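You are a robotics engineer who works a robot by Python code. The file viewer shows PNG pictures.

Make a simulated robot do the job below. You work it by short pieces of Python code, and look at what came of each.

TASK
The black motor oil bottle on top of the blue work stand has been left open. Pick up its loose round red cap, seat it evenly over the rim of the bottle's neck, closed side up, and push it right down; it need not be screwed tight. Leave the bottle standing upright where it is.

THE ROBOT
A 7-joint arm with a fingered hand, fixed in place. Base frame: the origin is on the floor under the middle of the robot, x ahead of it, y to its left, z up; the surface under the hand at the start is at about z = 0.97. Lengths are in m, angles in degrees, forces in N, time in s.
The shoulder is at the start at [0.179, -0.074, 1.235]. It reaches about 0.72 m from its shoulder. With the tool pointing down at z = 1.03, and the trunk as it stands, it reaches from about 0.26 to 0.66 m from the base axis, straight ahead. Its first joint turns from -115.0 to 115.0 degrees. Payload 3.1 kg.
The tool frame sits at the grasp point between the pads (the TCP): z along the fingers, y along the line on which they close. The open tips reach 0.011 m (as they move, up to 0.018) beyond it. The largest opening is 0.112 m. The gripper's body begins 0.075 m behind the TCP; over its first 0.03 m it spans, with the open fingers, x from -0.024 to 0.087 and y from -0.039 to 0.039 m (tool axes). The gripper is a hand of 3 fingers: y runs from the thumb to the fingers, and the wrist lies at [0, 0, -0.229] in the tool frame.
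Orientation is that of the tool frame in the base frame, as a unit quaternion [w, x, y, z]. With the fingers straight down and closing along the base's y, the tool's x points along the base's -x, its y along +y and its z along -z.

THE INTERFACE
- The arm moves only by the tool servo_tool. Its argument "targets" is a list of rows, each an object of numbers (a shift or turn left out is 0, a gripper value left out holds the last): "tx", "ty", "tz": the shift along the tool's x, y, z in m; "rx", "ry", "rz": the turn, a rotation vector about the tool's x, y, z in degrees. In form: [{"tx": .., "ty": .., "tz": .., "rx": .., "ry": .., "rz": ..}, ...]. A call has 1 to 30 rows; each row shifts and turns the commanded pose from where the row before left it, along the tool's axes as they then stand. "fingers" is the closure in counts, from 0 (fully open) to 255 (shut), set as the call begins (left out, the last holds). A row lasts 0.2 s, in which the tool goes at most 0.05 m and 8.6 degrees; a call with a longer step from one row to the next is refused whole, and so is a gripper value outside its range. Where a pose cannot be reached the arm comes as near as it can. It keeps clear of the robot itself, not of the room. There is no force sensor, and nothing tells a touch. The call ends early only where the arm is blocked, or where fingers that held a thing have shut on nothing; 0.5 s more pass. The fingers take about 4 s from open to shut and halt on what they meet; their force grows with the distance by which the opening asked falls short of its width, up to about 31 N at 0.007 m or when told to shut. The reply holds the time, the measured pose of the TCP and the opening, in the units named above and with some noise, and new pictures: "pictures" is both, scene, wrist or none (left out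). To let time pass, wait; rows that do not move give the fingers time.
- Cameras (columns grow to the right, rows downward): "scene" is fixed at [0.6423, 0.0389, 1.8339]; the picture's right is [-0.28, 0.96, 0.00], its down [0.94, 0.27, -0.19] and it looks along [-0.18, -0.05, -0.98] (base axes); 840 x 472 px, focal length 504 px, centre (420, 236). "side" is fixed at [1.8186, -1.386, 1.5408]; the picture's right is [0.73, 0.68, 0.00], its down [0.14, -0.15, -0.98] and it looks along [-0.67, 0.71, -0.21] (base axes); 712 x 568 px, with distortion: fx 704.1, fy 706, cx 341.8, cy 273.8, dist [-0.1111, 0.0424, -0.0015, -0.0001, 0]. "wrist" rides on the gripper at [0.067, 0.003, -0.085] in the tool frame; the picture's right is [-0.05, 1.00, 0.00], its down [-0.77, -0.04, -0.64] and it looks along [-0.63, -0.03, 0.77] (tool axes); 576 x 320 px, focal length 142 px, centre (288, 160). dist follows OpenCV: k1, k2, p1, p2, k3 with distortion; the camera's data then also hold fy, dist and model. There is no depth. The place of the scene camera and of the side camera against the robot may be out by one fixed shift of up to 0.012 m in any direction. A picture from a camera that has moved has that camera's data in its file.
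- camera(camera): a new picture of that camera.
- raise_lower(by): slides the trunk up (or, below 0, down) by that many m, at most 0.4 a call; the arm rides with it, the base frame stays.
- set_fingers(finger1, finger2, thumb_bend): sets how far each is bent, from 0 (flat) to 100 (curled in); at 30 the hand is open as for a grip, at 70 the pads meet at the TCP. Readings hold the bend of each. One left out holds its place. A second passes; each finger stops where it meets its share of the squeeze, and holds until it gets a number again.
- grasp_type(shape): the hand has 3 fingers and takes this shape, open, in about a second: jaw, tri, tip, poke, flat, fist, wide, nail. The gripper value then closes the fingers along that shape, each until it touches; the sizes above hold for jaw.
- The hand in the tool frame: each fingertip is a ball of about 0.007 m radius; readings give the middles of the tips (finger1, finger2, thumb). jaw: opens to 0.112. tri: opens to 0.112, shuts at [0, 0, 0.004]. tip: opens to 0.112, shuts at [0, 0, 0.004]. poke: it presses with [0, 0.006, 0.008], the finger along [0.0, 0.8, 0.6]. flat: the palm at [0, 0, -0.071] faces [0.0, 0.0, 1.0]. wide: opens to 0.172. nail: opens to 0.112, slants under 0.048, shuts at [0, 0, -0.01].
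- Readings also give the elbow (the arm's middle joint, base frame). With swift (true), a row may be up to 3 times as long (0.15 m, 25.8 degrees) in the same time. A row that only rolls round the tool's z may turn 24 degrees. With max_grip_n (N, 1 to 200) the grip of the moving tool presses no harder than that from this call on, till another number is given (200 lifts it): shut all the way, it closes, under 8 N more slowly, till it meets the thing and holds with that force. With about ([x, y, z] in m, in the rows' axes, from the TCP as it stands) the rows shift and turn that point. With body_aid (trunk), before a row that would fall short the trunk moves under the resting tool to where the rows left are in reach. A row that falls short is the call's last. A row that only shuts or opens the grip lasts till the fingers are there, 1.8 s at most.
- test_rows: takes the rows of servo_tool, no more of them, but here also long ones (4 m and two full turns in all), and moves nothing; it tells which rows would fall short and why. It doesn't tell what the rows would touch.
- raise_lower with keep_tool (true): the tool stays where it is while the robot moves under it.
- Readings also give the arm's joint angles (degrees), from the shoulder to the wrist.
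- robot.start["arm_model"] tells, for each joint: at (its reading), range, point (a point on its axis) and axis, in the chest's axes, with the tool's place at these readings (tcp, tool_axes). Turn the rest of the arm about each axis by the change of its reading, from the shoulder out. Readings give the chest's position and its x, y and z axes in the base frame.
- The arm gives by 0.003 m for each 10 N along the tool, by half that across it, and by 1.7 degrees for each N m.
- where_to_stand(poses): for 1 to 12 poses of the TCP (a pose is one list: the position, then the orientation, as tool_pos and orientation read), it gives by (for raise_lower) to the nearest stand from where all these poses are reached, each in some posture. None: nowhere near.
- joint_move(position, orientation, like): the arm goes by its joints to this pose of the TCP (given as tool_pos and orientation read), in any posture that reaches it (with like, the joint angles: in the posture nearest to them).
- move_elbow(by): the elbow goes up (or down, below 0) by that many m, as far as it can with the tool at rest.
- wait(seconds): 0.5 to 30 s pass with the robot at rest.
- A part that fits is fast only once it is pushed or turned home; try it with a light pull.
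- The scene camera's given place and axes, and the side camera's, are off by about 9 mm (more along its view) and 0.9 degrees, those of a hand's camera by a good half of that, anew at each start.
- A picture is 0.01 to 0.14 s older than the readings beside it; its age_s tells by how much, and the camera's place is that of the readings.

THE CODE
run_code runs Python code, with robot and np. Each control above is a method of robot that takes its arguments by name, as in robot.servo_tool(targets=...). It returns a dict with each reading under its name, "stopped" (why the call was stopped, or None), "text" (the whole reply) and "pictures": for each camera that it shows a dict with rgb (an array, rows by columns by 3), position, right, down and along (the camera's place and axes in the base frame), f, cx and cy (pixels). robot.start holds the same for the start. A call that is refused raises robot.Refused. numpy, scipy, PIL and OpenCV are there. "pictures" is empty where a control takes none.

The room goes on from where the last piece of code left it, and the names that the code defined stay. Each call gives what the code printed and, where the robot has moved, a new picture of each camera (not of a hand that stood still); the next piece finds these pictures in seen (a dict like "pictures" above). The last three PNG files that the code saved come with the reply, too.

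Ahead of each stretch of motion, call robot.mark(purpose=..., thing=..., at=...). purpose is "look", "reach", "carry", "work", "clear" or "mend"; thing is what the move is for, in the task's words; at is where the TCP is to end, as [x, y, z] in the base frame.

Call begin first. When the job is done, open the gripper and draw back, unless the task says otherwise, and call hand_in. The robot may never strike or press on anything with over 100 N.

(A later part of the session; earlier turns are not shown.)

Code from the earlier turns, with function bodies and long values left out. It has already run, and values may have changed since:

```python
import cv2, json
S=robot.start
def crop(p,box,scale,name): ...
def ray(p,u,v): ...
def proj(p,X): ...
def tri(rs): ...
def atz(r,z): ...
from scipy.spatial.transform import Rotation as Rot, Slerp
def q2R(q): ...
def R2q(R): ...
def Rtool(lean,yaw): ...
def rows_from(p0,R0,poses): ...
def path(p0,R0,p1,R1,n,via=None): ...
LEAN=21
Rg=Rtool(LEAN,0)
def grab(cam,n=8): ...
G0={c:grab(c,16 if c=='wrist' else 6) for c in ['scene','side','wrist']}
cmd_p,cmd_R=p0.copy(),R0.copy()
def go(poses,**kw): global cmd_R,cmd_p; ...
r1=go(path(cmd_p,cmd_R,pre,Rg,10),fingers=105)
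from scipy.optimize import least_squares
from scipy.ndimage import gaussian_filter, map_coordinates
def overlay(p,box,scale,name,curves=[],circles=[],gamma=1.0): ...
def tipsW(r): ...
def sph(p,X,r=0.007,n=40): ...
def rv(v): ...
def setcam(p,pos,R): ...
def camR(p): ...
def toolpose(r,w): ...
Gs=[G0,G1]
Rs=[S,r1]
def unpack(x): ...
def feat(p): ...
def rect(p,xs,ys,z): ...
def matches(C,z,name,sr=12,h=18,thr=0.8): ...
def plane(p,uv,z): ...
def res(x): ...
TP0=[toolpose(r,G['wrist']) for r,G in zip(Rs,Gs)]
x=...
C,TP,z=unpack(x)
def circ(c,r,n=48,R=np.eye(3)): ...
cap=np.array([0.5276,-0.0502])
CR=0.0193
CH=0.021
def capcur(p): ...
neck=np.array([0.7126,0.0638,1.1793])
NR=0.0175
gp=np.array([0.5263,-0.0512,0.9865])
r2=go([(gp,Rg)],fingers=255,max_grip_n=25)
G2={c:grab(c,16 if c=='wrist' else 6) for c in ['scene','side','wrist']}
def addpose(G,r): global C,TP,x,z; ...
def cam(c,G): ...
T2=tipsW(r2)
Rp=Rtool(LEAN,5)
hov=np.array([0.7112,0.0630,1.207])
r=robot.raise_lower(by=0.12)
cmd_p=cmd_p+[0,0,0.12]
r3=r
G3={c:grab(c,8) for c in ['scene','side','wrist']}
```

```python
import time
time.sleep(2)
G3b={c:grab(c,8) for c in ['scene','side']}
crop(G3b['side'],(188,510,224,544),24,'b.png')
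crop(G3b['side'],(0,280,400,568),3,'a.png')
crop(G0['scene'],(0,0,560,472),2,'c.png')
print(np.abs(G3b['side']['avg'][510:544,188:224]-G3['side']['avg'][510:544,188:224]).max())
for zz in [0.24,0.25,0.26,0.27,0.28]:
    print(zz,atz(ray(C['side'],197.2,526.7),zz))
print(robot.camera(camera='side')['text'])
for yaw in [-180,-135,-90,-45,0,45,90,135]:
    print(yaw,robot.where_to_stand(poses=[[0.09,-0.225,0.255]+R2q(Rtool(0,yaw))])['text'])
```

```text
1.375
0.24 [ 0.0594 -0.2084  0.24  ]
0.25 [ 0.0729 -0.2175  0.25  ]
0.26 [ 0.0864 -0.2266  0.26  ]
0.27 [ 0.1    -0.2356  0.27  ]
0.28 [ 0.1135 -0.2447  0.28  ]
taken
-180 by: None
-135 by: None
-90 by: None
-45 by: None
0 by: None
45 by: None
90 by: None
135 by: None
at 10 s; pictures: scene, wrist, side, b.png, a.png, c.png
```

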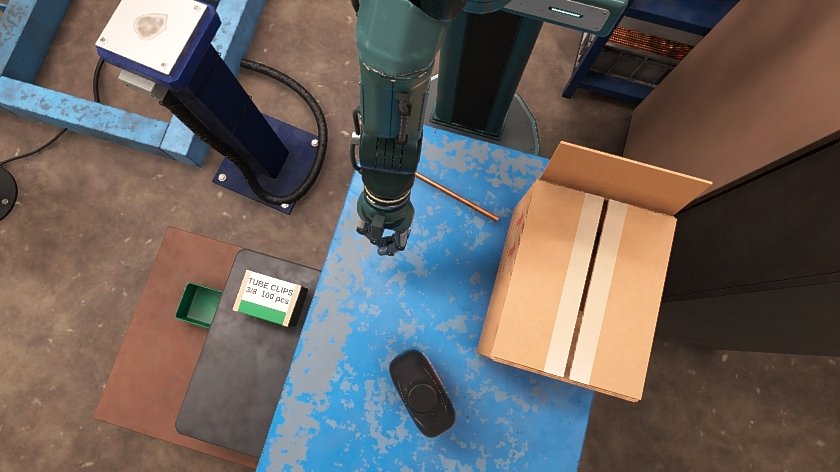

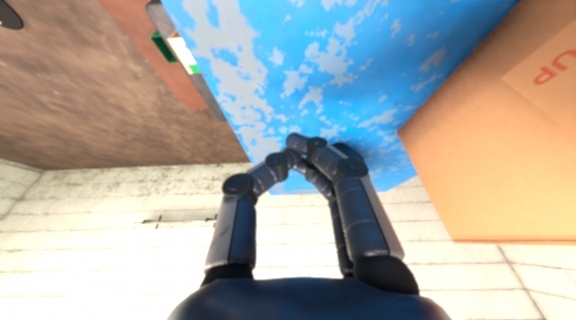

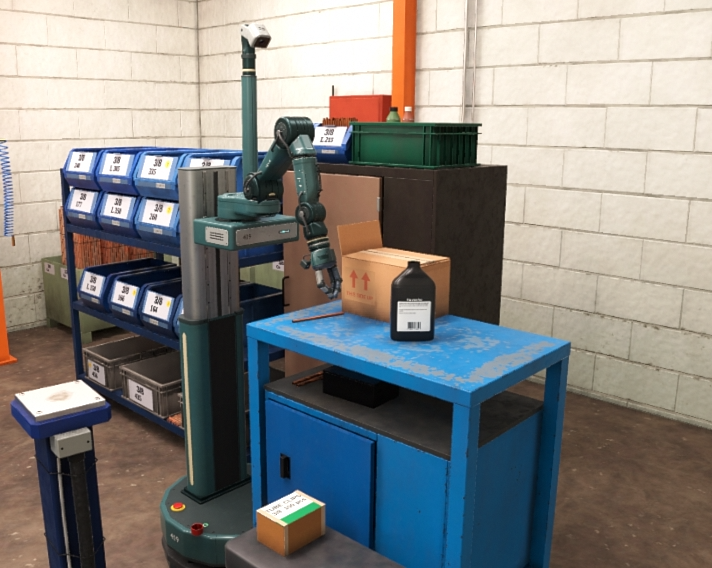

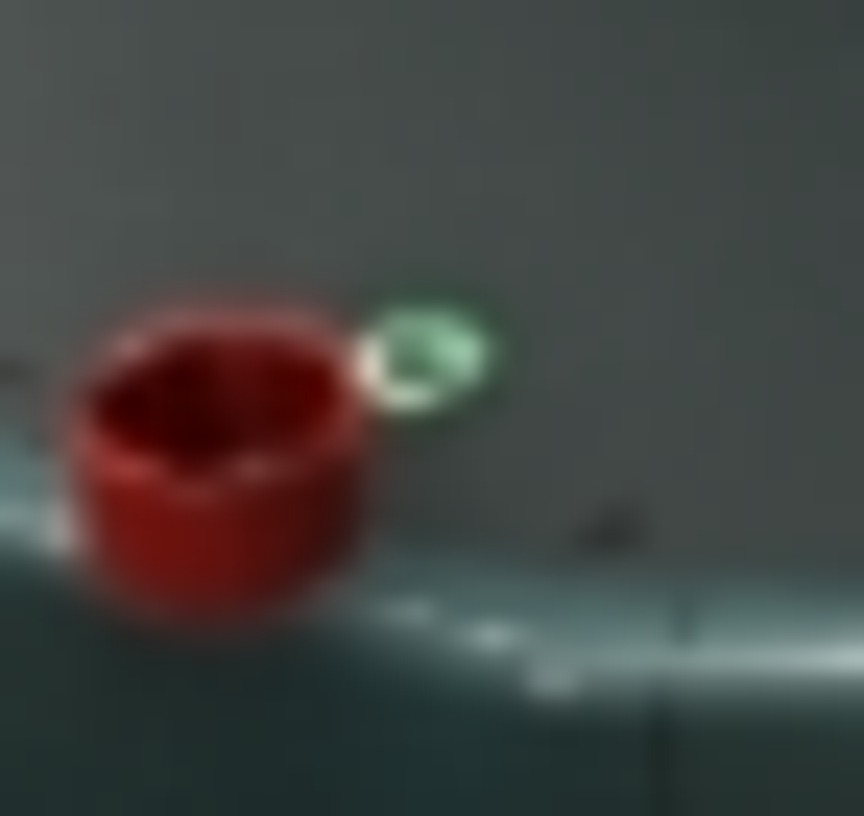

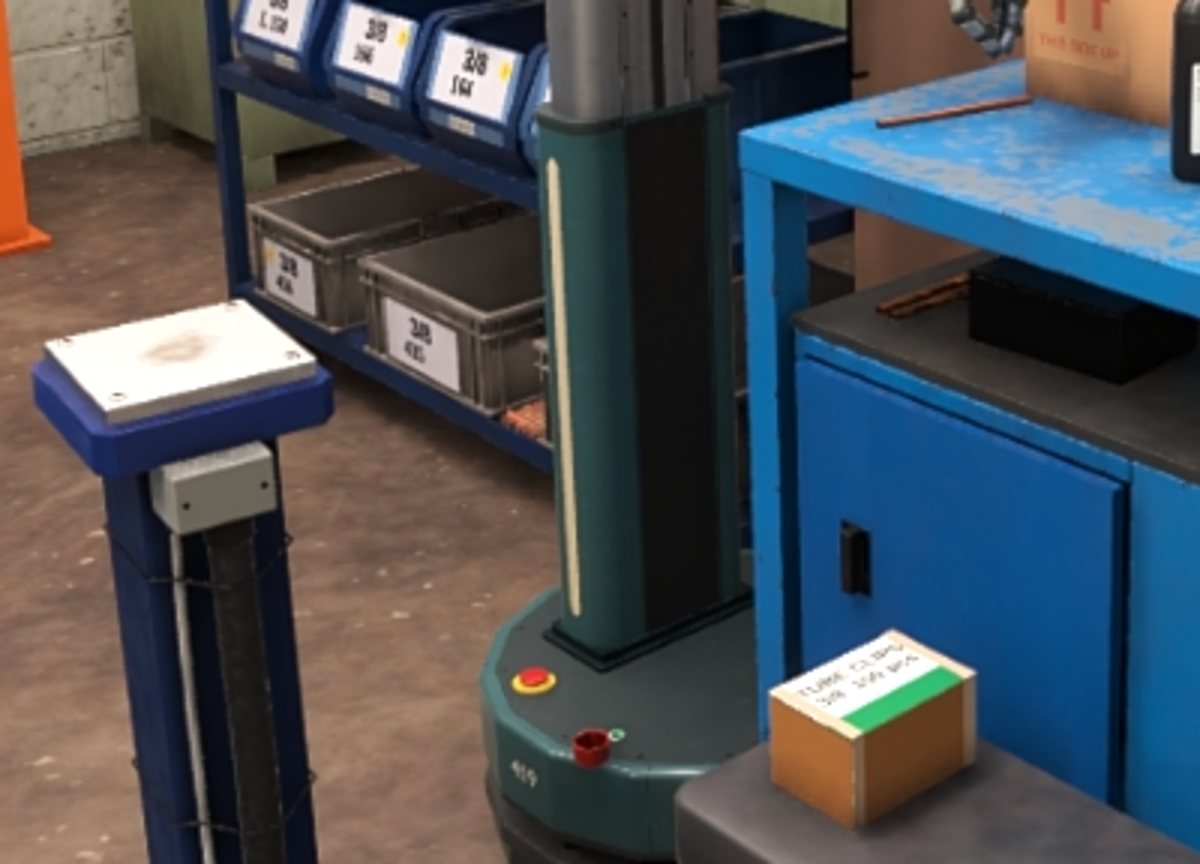

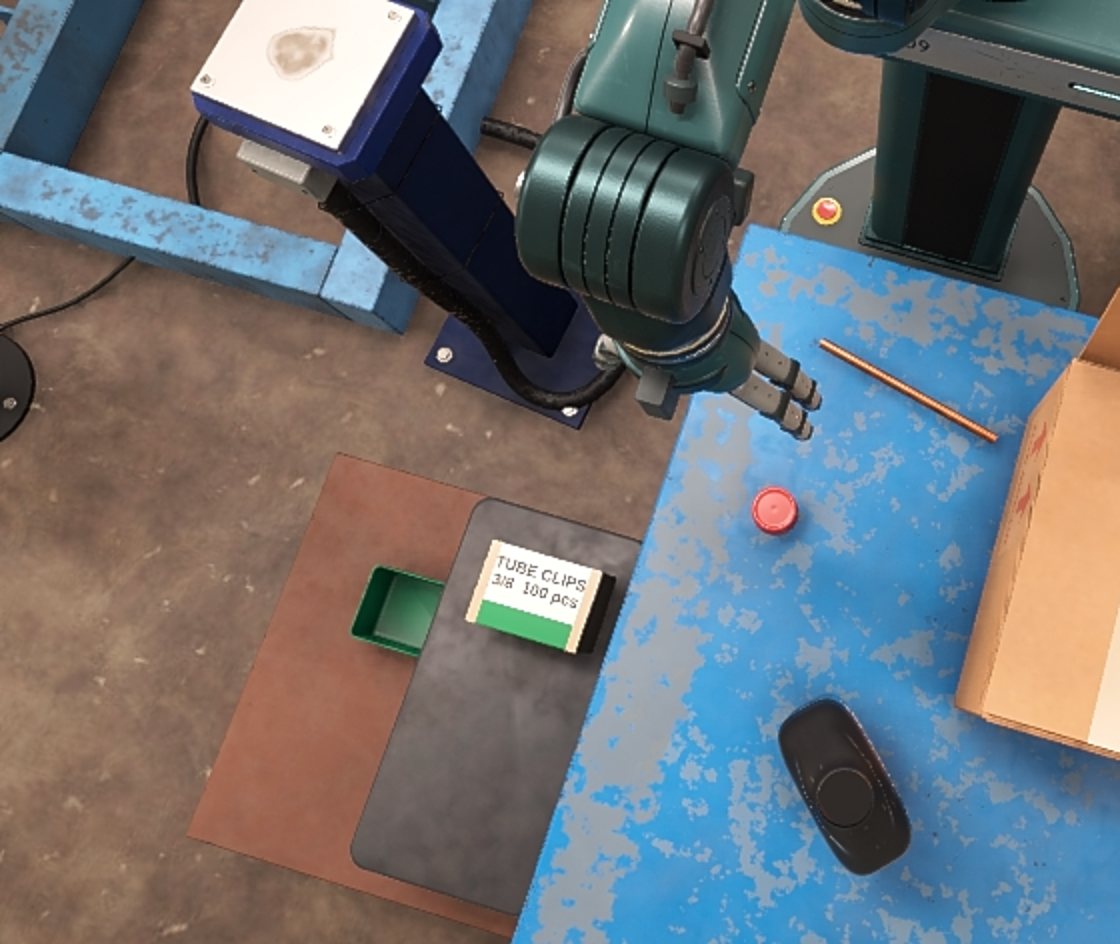

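```python
AM=S['arm_model'];A_at=np.array(AM['at']);A_rg=np.array(AM['range']);A_p=np.array(AM['point']);A_ax=np.array(AM['axis']);A_ax/=np.linalg.norm(A_ax,axis=1)[:,None]
A_tcp=np.array(AM['tcp']);A_R=Rot.from_matrix(np.array(AM['tool_axes']).T).as_matrix()
def rod(a,t):
    K=np.array([[0,-a[2],a[1]],[a[2],0,-a[0]],[-a[1],a[0],0]]);return np.eye(3)+np.sin(t)*K+(1-np.cos(t))*K@K
def fk(q,cz):
    R=np.eye(3);t=np.array([0.002,0.001,cz]);pts=[]
    for i in range(7):
        pts.append(R@A_p[i]+t)
        Ri=rod(A_ax[i],np.radians(q[i]-A_at[i]));t=t+R@(A_p[i]-Ri@A_p[i]);R=R@Ri
    return R@A_tcp+t,R@A_R,np.array(pts)
for r in [r1,r2,r3]:
    p,R,pts=fk(r['joint angles'],r['chest position'][2]);print(p-r['tool_pos'],pts[3]-r['elbow'])
print('stand corner',atz(ray(C['scene'],375,112),0.9705),atz(ray(C['scene'],257,470),0.9705),atz(ray(C['scene'],547,158),0.9705))
print('box',[atz(ray(C['scene'],*u),0.9705) for u in [(478,352),(515,208)]],tri([ray(C['scene'],537,180),ray(C['side'],342,256)]),tri([ray(C['scene'],561,142),ray(C['side'],338,226)]))
print('pedestal top',tri([ray(C['scene'],207,6),ray(C['side'],81,380)]),tri([ray(C['scene'],168,74),ray(C['side'],105,400)]),tri([ray(C['scene'],96,44),ray(C['side'],35,417)]))
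print('plate',[atz(ray(C['scene'],*u),0.01) for u in [(290,214),(213,181),(325,140)]])
print('cart',tri([ray(C['scene'],240,251),ray(C['side'],226,543)]))
print('chest',tri([ray(C['scene'],601,42),ray(C['side'],298,244)]))
print('column foot',tri([ray(C['scene'],429.5,120.5),ray(C['side'],200.7,504)]),atz(ray(C['scene'],500.5,139.5),0.24))
print('green',atz(ray(C['side'],205.6,525),0.24))
cmd_p=np.array(r3['tool_pos']);cmd_R=q2R(r3['orientation'])
for lean,yaw in [(0,-90),(0,90),(-30,-90),(30,90),(0,0),(0,180),(30,180),(30,-120)]:
    t=robot.test_rows(targets=rows_from(cmd_p,cmd_R,[([0.075,-0.219,0.256],Rtool(lean,yaw))]))
    print(lean,yaw,t['text'].split('\n')[0])
```

```text
[-0.0013 -0.0006  0.0016] [-0.0035  0.0009  0.0025]
[-0.0007 -0.0007  0.0007] [ 0.0003 -0.0007 -0.0002]
[-0.0023 -0.0001 -0.0002] [-0.0023 -0.0017  0.0004]
stand corner [ 0.2818 -0.1497  0.9705] [ 0.914  -0.1494  0.9705] [0.2791 0.1704 0.9705]
box [array([0.6394, 0.1398, 0.9705]), array([0.3841, 0.1382, 0.9705])] (array([0.3865, 0.1371, 1.143 ]), [np.float64(0.0003195049887611706), np.float64(0.0003195049887614045)]) (array([0.3634, 0.1417, 1.2313]), [np.float64(0.0009646073119407549), np.float64(0.0009646073119404858)])
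pedestal top (array([ 0.1101, -0.5847,  0.8679]), [np.float64(0.0005205273370763507), np.float64(0.0005205273370765175)]) (array([ 0.2791, -0.6062,  0.8667]), [np.float64(1.994957409758384e-06), np.float64(1.9949574098181245e-06)]) (array([ 0.2573, -0.7766,  0.8655]), [np.float64(0.0003934072245400781), np.float64(0.00039340722453988253)])
plate [array([ 0.3575, -0.54  ,  0.01  ]), array([ 0.3185, -0.8577,  0.01  ]), array([ 0.0465, -0.5067,  0.01  ])]
cart (array([ 0.5669, -0.4669,  0.533 ]), [np.float64(0.0007485730097027128), np.float64(0.0007485730097027731)])
chest (array([0.1532, 0.1765, 1.1465]), [np.float64(0.0012313171829354387), np.float64(0.0012313171829353266)])
column foot (array([-0.0392, -0.1227,  0.2483]), [np.float64(0.0003606338273196735), np.float64(0.0003606338273197351)]) [-0.045   0.1217  0.24  ]
green [ 0.0706 -0.1826  0.24  ]
0 -90 would fall short: row 1 (row 1: joint 3 at its end (1 is at the shoulder); short by 0.471 m and 45.0 degrees; no clear posture reaches the last pose from here; with body_aid the robot looks for a place from which the rows are in reach)
0 90 would fall short: row 1 (row 1: joint 3 at its end (1 is at the shoulder); short by 0.474 m and 45.0 degrees; no clear posture reaches the last pose from here; with body_aid the robot looks for a place from which the rows are in reach)
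-30 -90 would fall short: row 1 (row 1: the arm can't take that pose from this posture; short by 0.485 m and 51.0 degrees; no clear posture reaches the last pose from here; with body_aid the robot looks for a place from which the rows are in reach)
30 90 would fall short: row 1 (row 1: the arm can't take that pose from this posture; short by 0.501 m and 47.0 degrees; no clear posture reaches the last pose from here; with body_aid the robot looks for a place from which the rows are in reach)
0 0 would fall short: row 1 (row 1: joint 3 at its end (1 is at the shoulder); short by 0.47 m and 11.0 degrees; no clear posture reaches the last pose from here; with body_aid the robot looks for a place from which the rows are in reach)
0 180 would fall short: row 1 (row 1: the arm can't take that pose from this posture; short by 0.484 m and 91.0 degrees; no clear posture reaches the last pose from here; with body_aid the robot looks for a place from which the rows are in reach)
30 180 would fall short: row 1 (row 1: the arm can't take that pose from this posture; short by 0.531 m and 100.0 degrees; no clear posture reaches the last pose from here; with body_aid the robot looks for a place from which the rows are in reach)
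30 -120 would fall short: row 1 (row 1: joint 3 at its end (1 is at the shoulder); short by 0.489 m and 61.0 degrees; no clear posture reaches the last pose from here; with body_aid the robot looks for a place from which the rows are in reach)
at 10 s; pictures: scene, wrist, side
```

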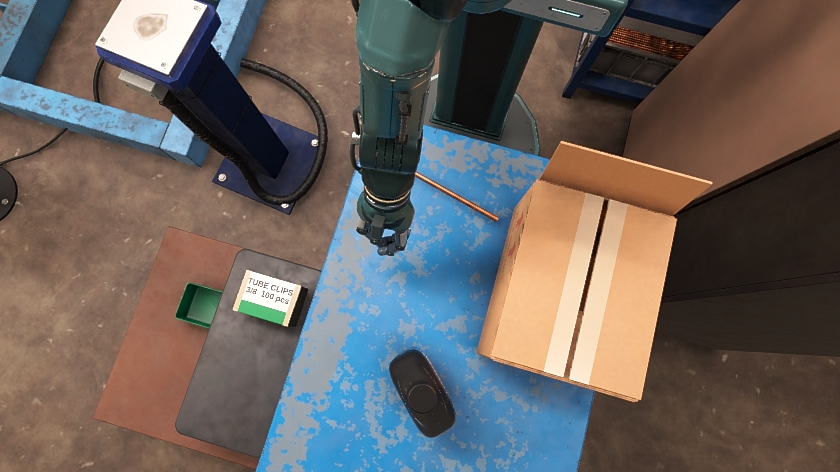

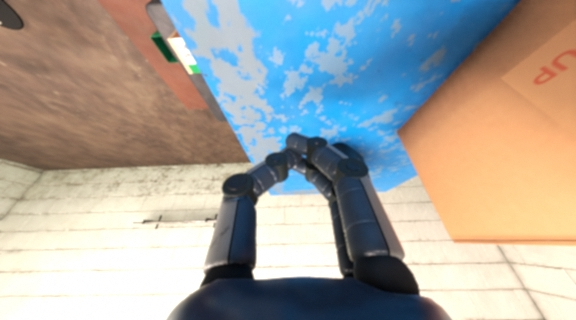

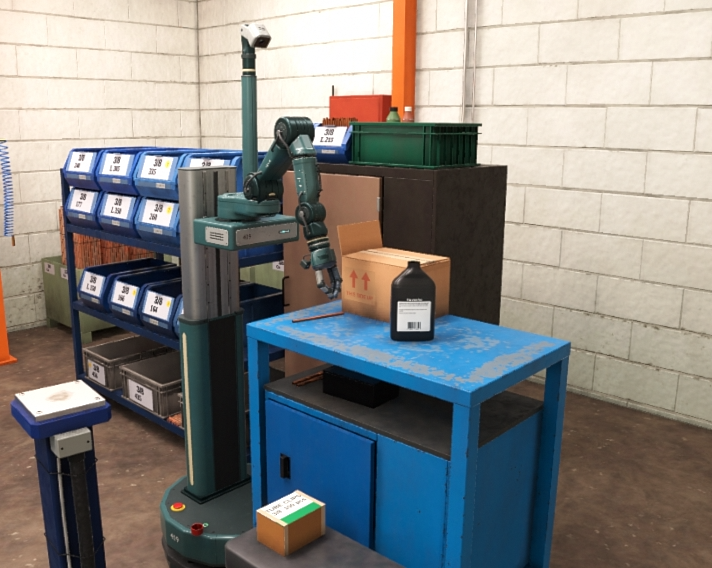

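```python
def ik(p,R,cz,q0,q1=None):
    def f(q):
        a,b,_=fk(q,cz);r=np.r_[(a-p)*100,Rot.from_matrix(b@R.T).as_rotvec()*20,(q-q0)*1e-4]
        return np.r_[r,(q[0]-q1)*.02] if q1 is not None else r
    s=least_squares(f,np.clip(q0,A_rg[:,0]+.1,A_rg[:,1]-.1),bounds=A_rg.T);return s.x,np.linalg.norm(s.fun[:6])
cz=1.34
for lean in [0,8]:
  for dz in [-0.48,-0.52,-0.56,-0.60]:
    R=Rtool(lean,-90);p=np.array([0.075,-0.219,cz+dz])
    q,e=ik(p,R,cz,np.array([90,0,100,110,0,-40,-90.]),85)
    t=robot.test_rows(targets=rows_from(cmd_p,cmd_R,[([0.42,-0.30,1.11],Rtool(15,-35)),([0.18,-0.44,1.08],Rtool(5,-75)),([0.08,-0.40,0.92],Rtool(0,-90)),([0.075,-0.30,cz+dz+.02],R),(p,R)]))
    print(lean,dz,q.round(0),round(e,3),fk(q,cz)[2][[3,5]].round(3).tolist(),'\n   ',t['text'].split('\n')[0])
for zz in [0.8,0.6,0.5,0.4,0.3]:
    print(zz,robot.where_to_stand(poses=[[0.075,-0.219,zz]+R2q(Rtool(0,-90))])['text'],robot.where_to_stand(poses=[[0.075,-0.35,zz]+R2q(Rtool(0,-90))])['text'])
print(t.keys())
```

```text
0 -0.48 [ 85.   3. 100. 128.   0. -48. -88.] 0.0 [[0.079, -0.365, 1.266], [0.075, -0.219, 1.089]] 
    every row is in reach
0 -0.52 [ 85.   3. 108. 116.   0. -44. -88.] 0.0 [[0.079, -0.352, 1.236], [0.075, -0.219, 1.049]] 
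    every row is in reach
0 -0.56 [ 85.   3. 116. 103.   0. -39. -88.] 0.0 [[0.078, -0.336, 1.207], [0.075, -0.219, 1.009]] 
    every row is in reach
0 -0.6 [ 85.   3. 125.  88.   0. -33. -89.] 0.0 [[0.077, -0.313, 1.178], [0.075, -0.219, 0.969]] 
    every row is in reach
8 -0.48 [ 85.   2. 106. 129.   1. -64. -87.] 0.0 [[0.083, -0.356, 1.243], [0.075, -0.187, 1.087]] 
    every row is in reach
8 -0.52 [ 85.   2. 113. 117.   1. -59. -88.] 0.0 [[0.082, -0.342, 1.216], [0.075, -0.187, 1.047]] 
    every row is in reach
8 -0.56 [ 85.   2. 121. 104.   1. -53. -88.] 0.0 [[0.081, -0.324, 1.191], [0.075, -0.187, 1.007]] 
    every row is in reach
8 -0.6 [ 85.   2. 129.  89.   1. -46. -88.] 0.0 [[0.08, -0.301, 1.166], [0.075, -0.187, 0.967]] 
    every row is in reach
0.8 by: 0.0 by: -0.2
0.6 by: -0.2 by: -0.4
0.5 by: -0.3 by: -0.5
0.4 by: -0.4 by: -0.6
0.3 by: -0.5 by: -0.7
dict_keys(['stopped', 'text', 'every row is in reach', 'fingertips at the last pose, as now bent (base frame)', 'pictures'])
at 10 s; pictures: scene, wrist, side
```

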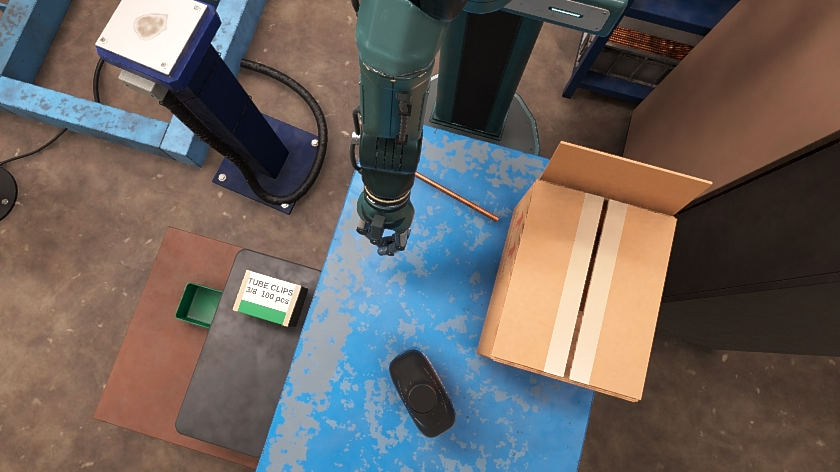

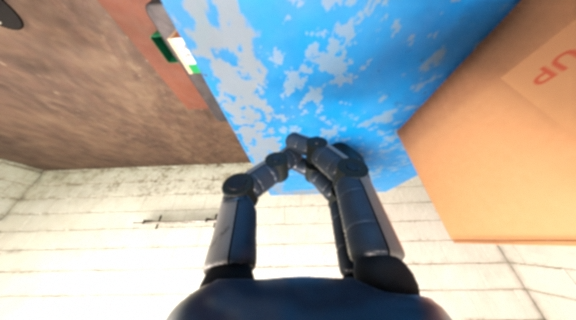

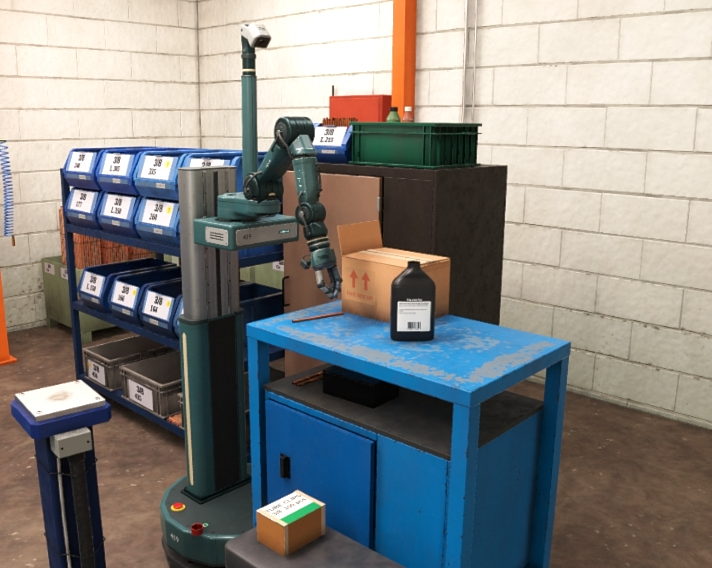

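```python
for lean,yaw in [(0,-90),(8,-90),(-20,-90),(0,0),(20,90)]:
    print(lean,yaw,[(zz,robot.where_to_stand(poses=[[0.075,-0.219,zz]+R2q(Rtool(lean,yaw))])['text'][4:]) for zz in [0.29,0.28,0.275,0.27,0.265,0.26,0.255,0.25]])
print([(yy,robot.where_to_stand(poses=[[0.075,yy,0.255]+R2q(Rtool(0,-90))])['text'][4:]) for yy in [-0.23,-0.24,-0.25,-0.26,-0.27,-0.28,-0.3,-0.33]])
print([(zz,robot.where_to_stand(poses=[[0.075,-0.38,zz]+R2q(Rtool(0,-90))])['text'][4:]) for zz in [0.2,0.1,0.015]])
overlay(cam('side',G3b),(150,470,270,568),9,'a.png',[(proj(C['side'],circ([0,0,0.24],0.24,120)),'lime'),(proj(C['side'],circ([0,0,0.24],0.22,120)),'yellow')],gamma=.7)
```

```text
0 -90 [(0.29, '-0.5'), (0.28, '-0.5'), (0.275, '-0.6'), (0.27, '-0.6'), (0.265, '-0.6'), (0.26, '-0.6'), (0.255, 'None'), (0.25, 'None')]
8 -90 [(0.29, '-0.5'), (0.28, '-0.5'), (0.275, '-0.5'), (0.27, '-0.5'), (0.265, '-0.5'), (0.26, '-0.6'), (0.255, 'None'), (0.25, 'None')]
-20 -90 [(0.29, '-0.6'), (0.28, '-0.6'), (0.275, '-0.6'), (0.27, '-0.6'), (0.265, '-0.6'), (0.26, 'None'), (0.255, 'None'), (0.25, 'None')]
0 0 [(0.29, '-0.5'), (0.28, '-0.6'), (0.275, '-0.6'), (0.27, '-0.6'), (0.265, '-0.6'), (0.26, '-0.6'), (0.255, 'None'), (0.25, 'None')]
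20 90 [(0.29, '-0.6'), (0.28, '-0.6'), (0.275, '-0.6'), (0.27, '-0.6'), (0.265, '-0.6'), (0.26, 'None'), (0.255, 'None'), (0.25, 'None')]
[(-0.23, 'None'), (-0.24, 'None'), (-0.25, 'None'), (-0.26, 'None'), (-0.27, 'None'), (-0.28, '-0.6'), (-0.3, '-0.6'), (-0.33, '-0.7')]
[(0.2, '-0.8'), (0.1, '-0.8'), (0.015, 'None')]
at 10 s; pictures: scene, wrist, side, a.png
```

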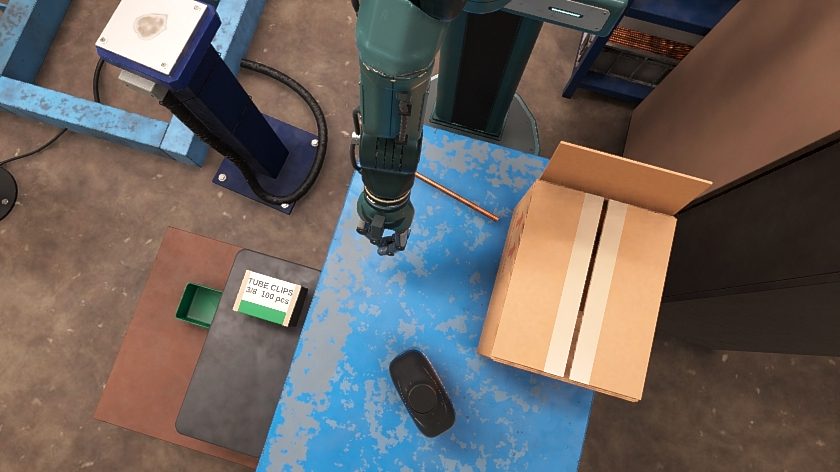

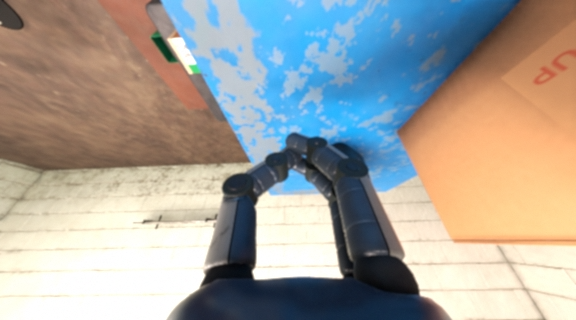

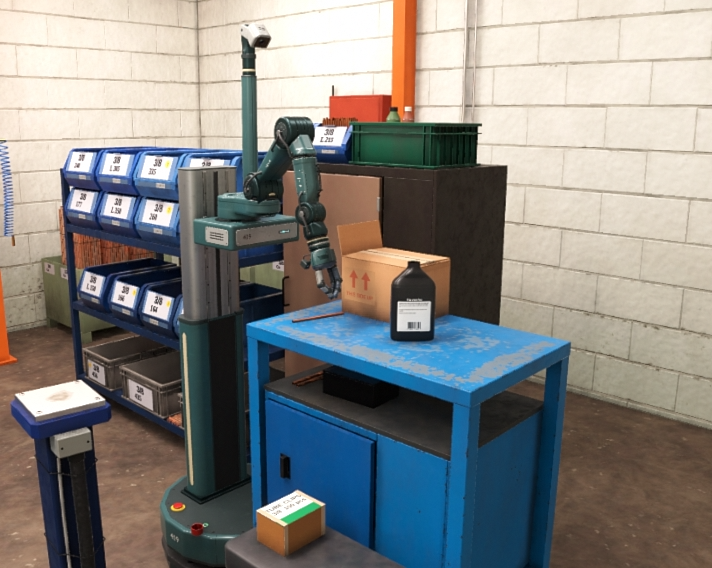

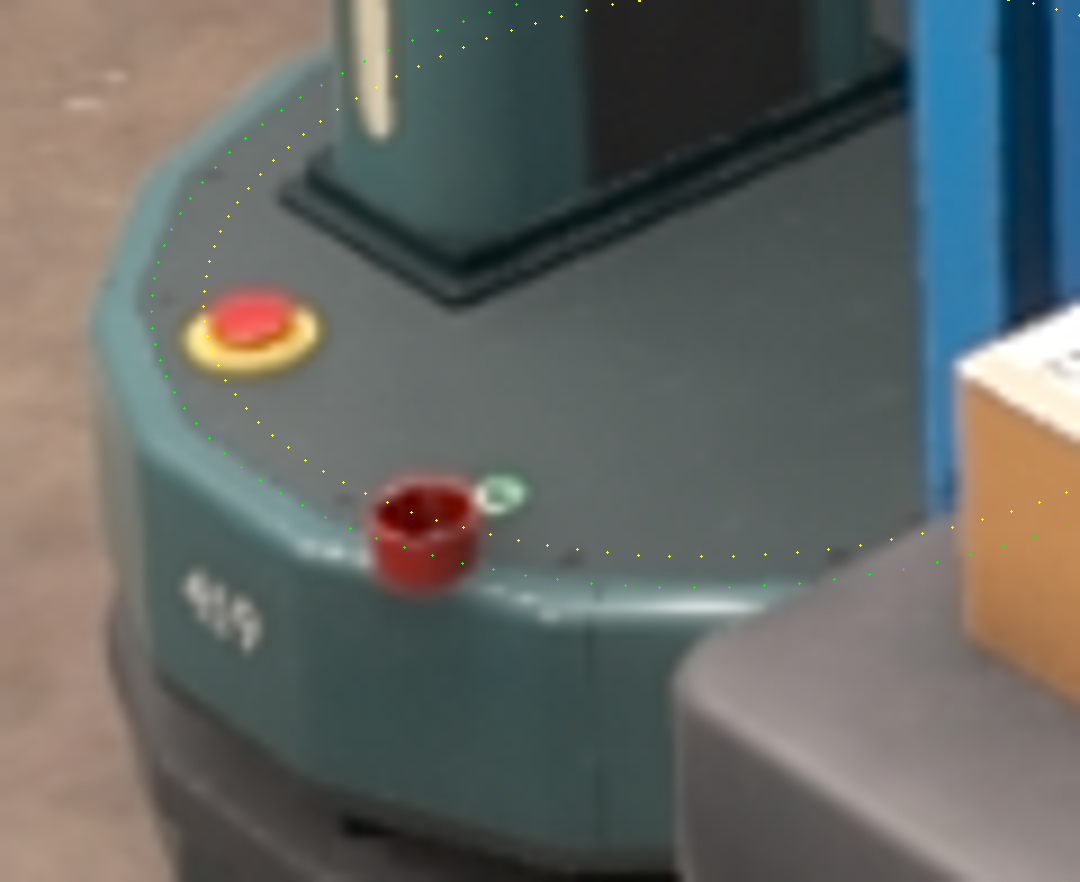

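```python
from scipy.interpolate import CubicSpline
def spline(p0,R0,wps,n):
    P=np.array([p0]+[w[0] for w in wps],float);RR=Rot.from_matrix([R0]+[w[1] for w in wps])
    d=np.maximum(np.linalg.norm(np.diff(P,axis=0),axis=1)/0.05,np.degrees((RR[:-1].inv()*RR[1:]).magnitude())/8.6)
    t=np.r_[0,np.cumsum(d)];t/=t[-1];cs=CubicSpline(t,P,bc_type='natural');sl=Slerp(t,RR)
    w=np.ones(n);w[[0,-1]]=.35;w[[1,-2]]=.7;s=np.clip(np.cumsum(w)/w.sum(),0,1)
    return [(cs(a),sl([a]).as_matrix()[0]) for a in s]
def check(ps):
    rows=rows_from(cmd_p,cmd_R,ps)
    a=np.array([list(r.values()) for r in rows]);print('max step',np.linalg.norm(a[:,:3],axis=1).max().round(4),np.linalg.norm(a[:,3:],axis=1).max().round(2))
    t=robot.test_rows(targets=rows)['text'];print(t);return 'every row' in t
Rb=Rtool(0,-90)
ps=spline(cmd_p,cmd_R,[([0.41,-0.29,1.09],Rtool(14,-35)),([0.20,-0.41,1.03],Rtool(5,-72)),([0.10,-0.36,0.89],Rtool(0,-87)),([0.082,-0.225,0.80],Rb)],24)
assert check(ps)
robot.mark(purpose='mend',thing='red cap',at=[0.082,-0.225,0.26])
r4=go(ps,fingers=105)
print(fk(r4['joint angles'],r4['chest position'][2])[2])
```

```text
max step 0.0414 5.93
every row is in reach
fingertips at the last pose, as now bent (base frame): [[0.082, -0.214, 0.795], [0.082, -0.234, 0.796], [0.081, -0.224, 0.798]]
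t: 16.2
tool_pos: [0.084, -0.2238, 0.7982]
orientation: [0.0, 0.706, 0.708, 0.003]
opening: 0.0666
shape: jaw
bend: [46.0, 47.0, 46.0]
fingertips: [[0.0097, 0.0397, 0.0055], [-0.0096, 0.039, 0.0034], [0.0, -0.0415, 0.0035]]
joint angles: [85.8, -4.7, 112.1, 108.2, -0.3, -40.2, -81.0]
elbow: [0.1016, -0.3421, 1.2231]
joints allow a turn about the tool's z of: [290.0, -120.0]
trunk travel left (down, up): [-0.919, 0.071]
chest position: [-0.0001, -0.0022, 1.3419]
chest axes: [[1.0, 0.0, 0.0005], [0.0, 1.0, 0.0012], [-0.0005, -0.0012, 1.0]]
cmd [ 0.082 -0.225  0.8  ] err [ 0.002   0.0012 -0.0018] [ 0.24 -0.24  0.16]
[[ 0.0603  0.0007  1.2421]
 [ 0.0704 -0.139   1.322 ]
 [ 0.0704 -0.139   1.342 ]
 [ 0.1023 -0.3422  1.2225]
 [ 0.0992 -0.3209  1.1454]
 [ 0.0838 -0.2222  1.0275]
 [ 0.0841 -0.222   0.9575]]
at 16 s; pictures: scene, wrist, side
```

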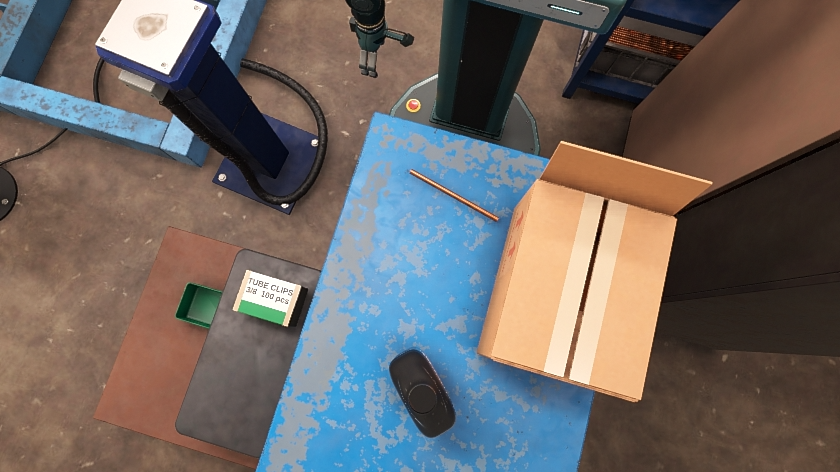

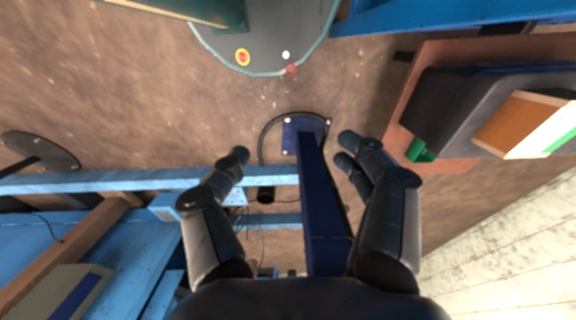

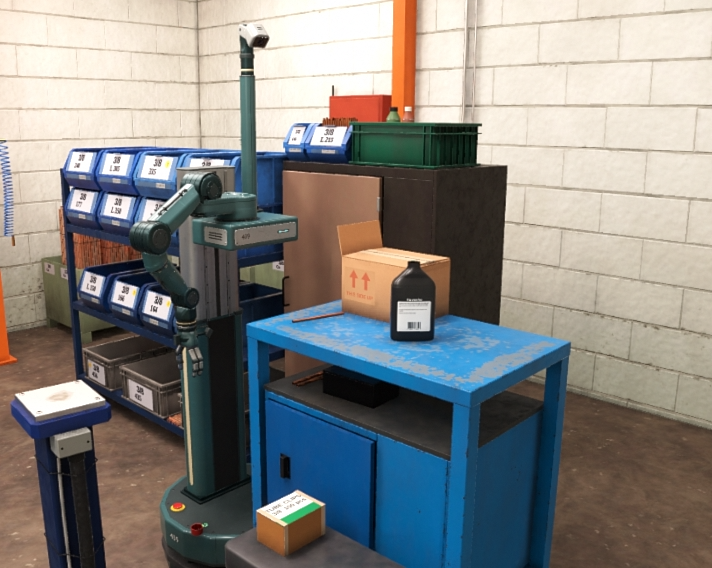

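```python
G4={c:grab(c,12 if c=='wrist' else 5) for c in ['scene','side','wrist']}
addpose(G4,r4);k4=len(Gs)-1
print(tri([ray(C['w%d'%k4],291,69.5),ray(C['side'],197.2,526.7)]))
robot.mark(purpose='mend',thing='red cap',at=[0.082,-0.225,0.31])
r=robot.raise_lower(by=-0.4);print(r['text'])
assert not r['stopped']
r5=robot.raise_lower(by=float(round(0.31-r['tool_pos'][2],3)));print(r5['text'])
G5={c:grab(c,16 if c=='wrist' else 6) for c in ['scene','side','wrist']}
addpose(G5,r5);k5=len(Gs)-1
T5=tipsW(r5)
overlay(C['w%d'%k5],(215,65,385,185),7,'a.png',[(sph(C['w%d'%k5],X),'cyan') for X in T5],gamma=.8)
overlay(cam('side',G5),(170,485,230,545),16,'b.png',[(sph(C['side'],X),'cyan') for X in T5],gamma=.6)
```

```text
(array([ 0.0962, -0.2342,  0.2677]), [np.float64(0.0008709998900976), np.float64(0.0008709998900976186)])
t: 21.6
tool_pos: [0.0834, -0.2221, 0.3995]
orientation: [0.0, 0.706, 0.708, 0.003]
opening: 0.0666
shape: jaw
bend: [46.0, 47.0, 46.0]
fingertips: [[0.0097, 0.0397, 0.0055], [-0.0096, 0.039, 0.0034], [0.0, -0.0415, 0.0035]]
joint angles: [86.0, -5.1, 111.9, 108.6, -0.3, -40.4, -80.9]
elbow: [0.1012, -0.3457, 0.8239]
trunk travel left (down, up): [-0.519, 0.471]
chest position: [-0.0009, -0.0013, 0.9411]
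chest axes: [[1.0, 0.0, 0.0006], [0.0, 1.0, 0.0012], [-0.0006, -0.0012, 1.0]]
t: 23.2
tool_pos: [0.084, -0.2231, 0.3085]
orientation: [0.0, 0.706, 0.708, 0.002]
opening: 0.0666
shape: jaw
bend: [46.0, 47.0, 46.0]
fingertips: [[0.0097, 0.0397, 0.0055], [-0.0096, 0.039, 0.0034], [0.0, -0.0415, 0.0035]]
joint angles: [86.2, -5.4, 112.0, 108.2, -0.3, -40.2, -80.7]
elbow: [0.1028, -0.3417, 0.7342]
trunk travel left (down, up): [-0.429, 0.561]
chest position: [-0.0016, -0.0004, 0.8521]
chest axes: [[1.0, 0.0, 0.0006], [0.0, 1.0, 0.0012], [-0.0006, -0.0012, 1.0]]
at 23 s; pictures: scene, wrist, side, a.png, b.png
```

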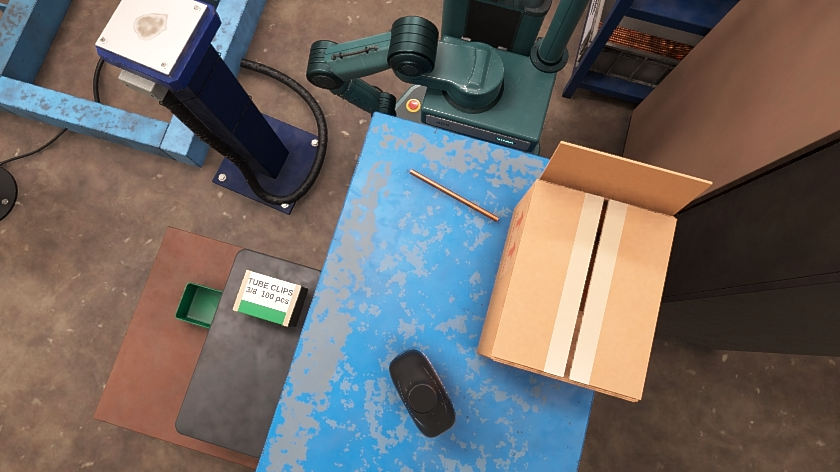

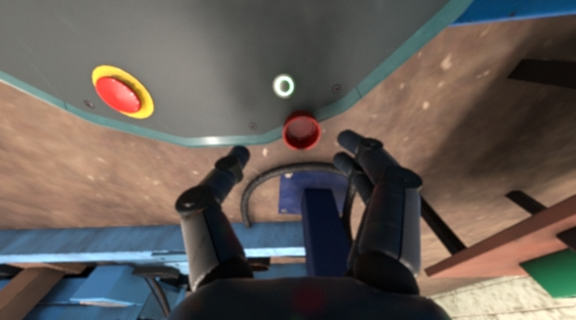

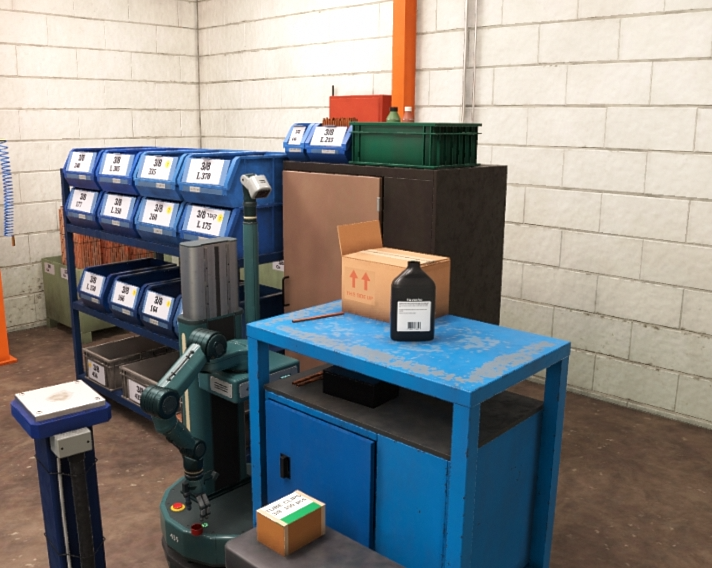

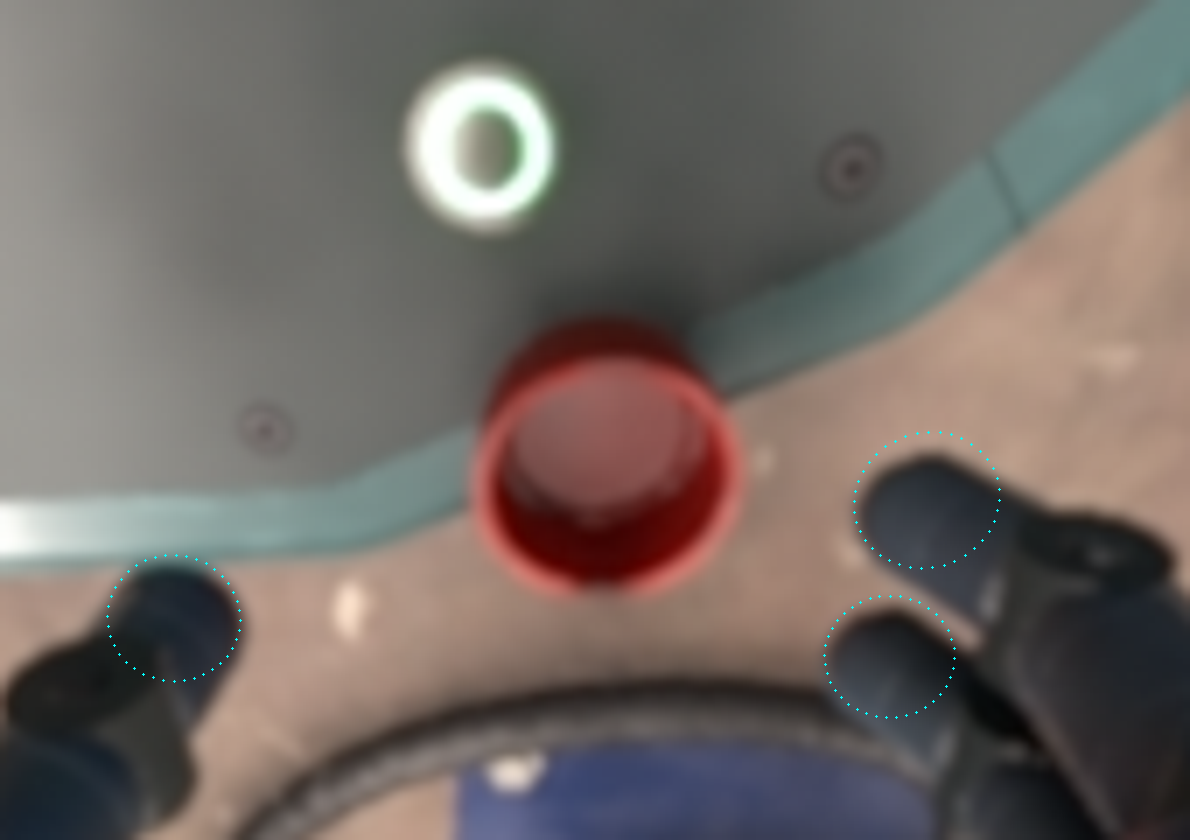

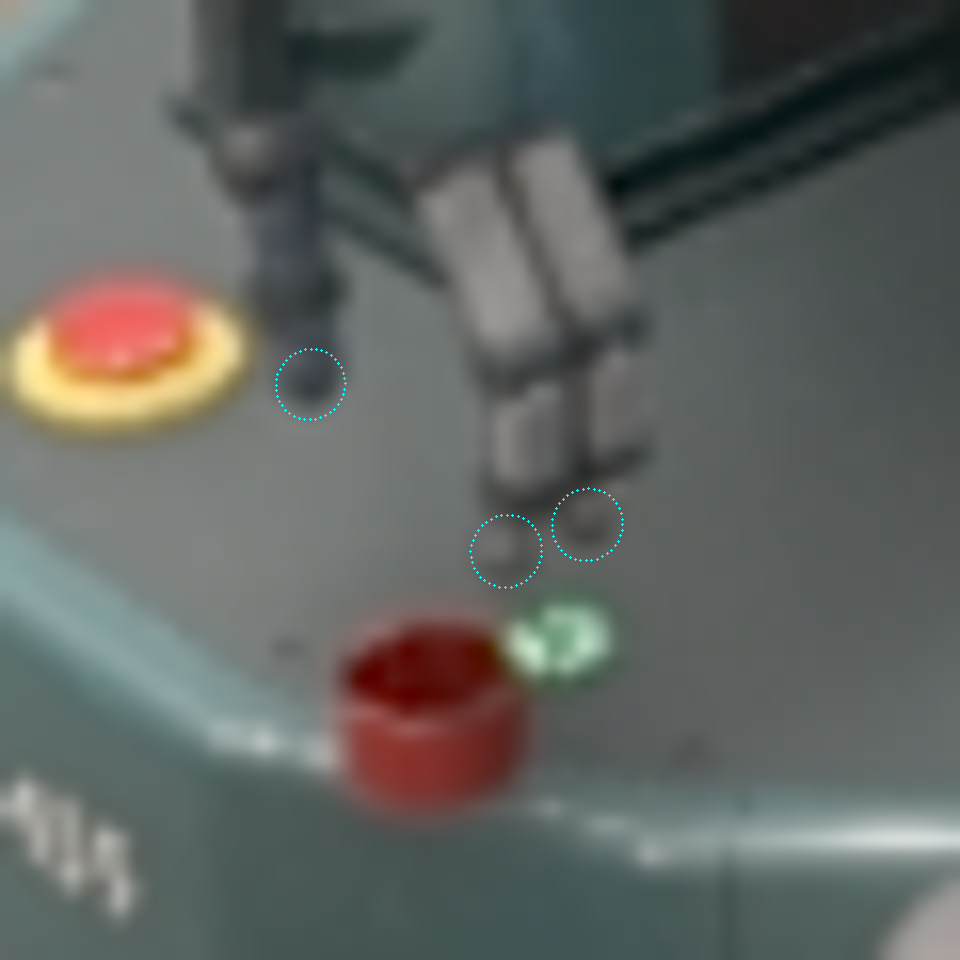

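```python
w=C['w%d'%k5];sdc=cam('side',G5)
print('rim centre',tri([ray(w,215+607/7,65+476/7),ray(sdc,170+433/16,485+675/16)]))
print('green',tri([ray(w,215+482/7,65+147/7),ray(sdc,170+558/16,485+640/16)]))
def cylpts(c,ax,r=None,h=None,n=90):
    r=r or CR;h=h or CH
    ax=np.array(ax,float);ax/=np.linalg.norm(ax);a=np.cross(ax,[1,0.1,0.05] if abs(ax[0])<.8 else [0,1,0]);a/=np.linalg.norm(a);R=np.stack([a,np.cross(ax,a),ax],1)
    # ax points from the open end to the closed end; c is the middle
    return circ(c-ax*h/2,r,n,R),np.r_[circ(c+ax*(h/2-.0012),r,n,R),circ(c+ax*h/2,r-.001,n,R)]
def sil(p,c,ax,pts):
    H=cv2.convexHull(proj(p,np.concatenate(cylpts(c,ax))).astype(np.float32),returnPoints=False)[:,0]
    V=proj(p,np.concatenate(cylpts(c,ax)))[H];E=np.roll(V,-1,0)-V;N=np.stack([E[:,1],-E[:,0]],1);N/=np.linalg.norm(N,axis=1)[:,None]+1e-12
    if ((V-V.mean(0))*N).sum()<0:N=-N
    return ((pts[:,None]-V[None])*N[None]).sum(2).max(1)
def redness(p):
    a=(p['avg']/255.)**2.2+.004; return a[...,0]/(a.sum(2))
def edges(p,c,ax,rng=3,n=60,mincon=0.15):
    V=proj(p,np.concatenate(cylpts(c,ax)));out=[];F=redness(p)
    for t in np.linspace(0,2*np.pi,n,endpoint=False):
        d=np.array([np.cos(t),np.sin(t)]);o=V.mean(0);rr=np.arange(0,60,.1)
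        r0=rr[np.argmax(sil(p,c,ax,o+rr[:,None]*d)>0)];rr=np.arange(r0-rng,r0+rng,.1);uv=o+rr[:,None]*d
        f=map_coordinates(F,[uv[:,1]-.5,uv[:,0]-.5],order=1)
        if f[:10].max()-f[-1]<mincon: continue
        g=np.stack([map_coordinates(p['avg'][...,i],[uv[:,1]-.5,uv[:,0]-.5],order=3) for i in range(3)],1)
        gr=(np.gradient(g,axis=0)**2).sum(1);i=gr.argmax()
        if 2<i<len(rr)-3: out.append(uv[i])
    return np.array(out).reshape(-1,2)
def fitcap(cams,c,ax,tilt=True,rng=3):
    c=np.array(c,float);ax=np.array(ax,float)
    for it in range(2):
        E=[edges(p,c,ax,rng=rng if p['f']<200 else 2,n=60 if p['f']<200 else 24) for p in cams]
        def f(y): return np.concatenate([sil(p,c+y[:3],rv(y[3:])@ax,e)/.4 for p,e in zip(cams,E) if len(e)]+[y[:3]/.01,y[3:]/(.3 if tilt else 1e-4)])
        s=least_squares(f,np.zeros(6),loss='soft_l1',x_scale=[.001]*3+[.03]*3,diff_step=None);c=c+s.x[:3];ax=rv(s.x[3:])@ax
    print('fit',c,ax,'n',[len(e) for e in E],'rms px',(s.fun[:-6].std()*.4).round(2))
    return c,ax,E
def capc(p,c,ax):
    a,b=cylpts(c,ax,n=48);return [(proj(p,a),'lime'),(proj(p,b[48:]),'yellow')]
cb,axb,E=fitcap([w,sdc],[0.093,-0.232,0.264],[0,0,-1],tilt=False)
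cb2,axb2,E=fitcap([w,sdc],cb,axb,tilt=True)
overlay(w,(272,100,332,160),14,'a.png',capc(w,cb,axb)+[(E[0],'cyan')],gamma=.8)
overlay(sdc,(182,512,212,542),24,'b.png',capc(sdc,cb,axb)+[(E[1],'cyan')],gamma=.7)
print(TP[k5][0],np.hypot(*cb[:2]))
```

```text
rim centre (array([ 0.0937, -0.2313,  0.2633]), [np.float64(0.0006329648952424927), np.float64(0.0006329648952423787)])
green (array([ 0.0778, -0.19  ,  0.2464]), [np.float64(0.00033652014657455987), np.float64(0.000336520146574556)])
fit [ 0.0956 -0.2381  0.2568] [ 0.  0. -1.] n [31, 24] rms px 0.9
fit [ 0.0956 -0.238   0.2564] [ 0.0488 -0.0646 -0.9967] n [24, 22] rms px 0.88
[ 0.0835 -0.224   0.309 ] 0.2565669894506926
at 23 s; pictures: a.png, b.png
```

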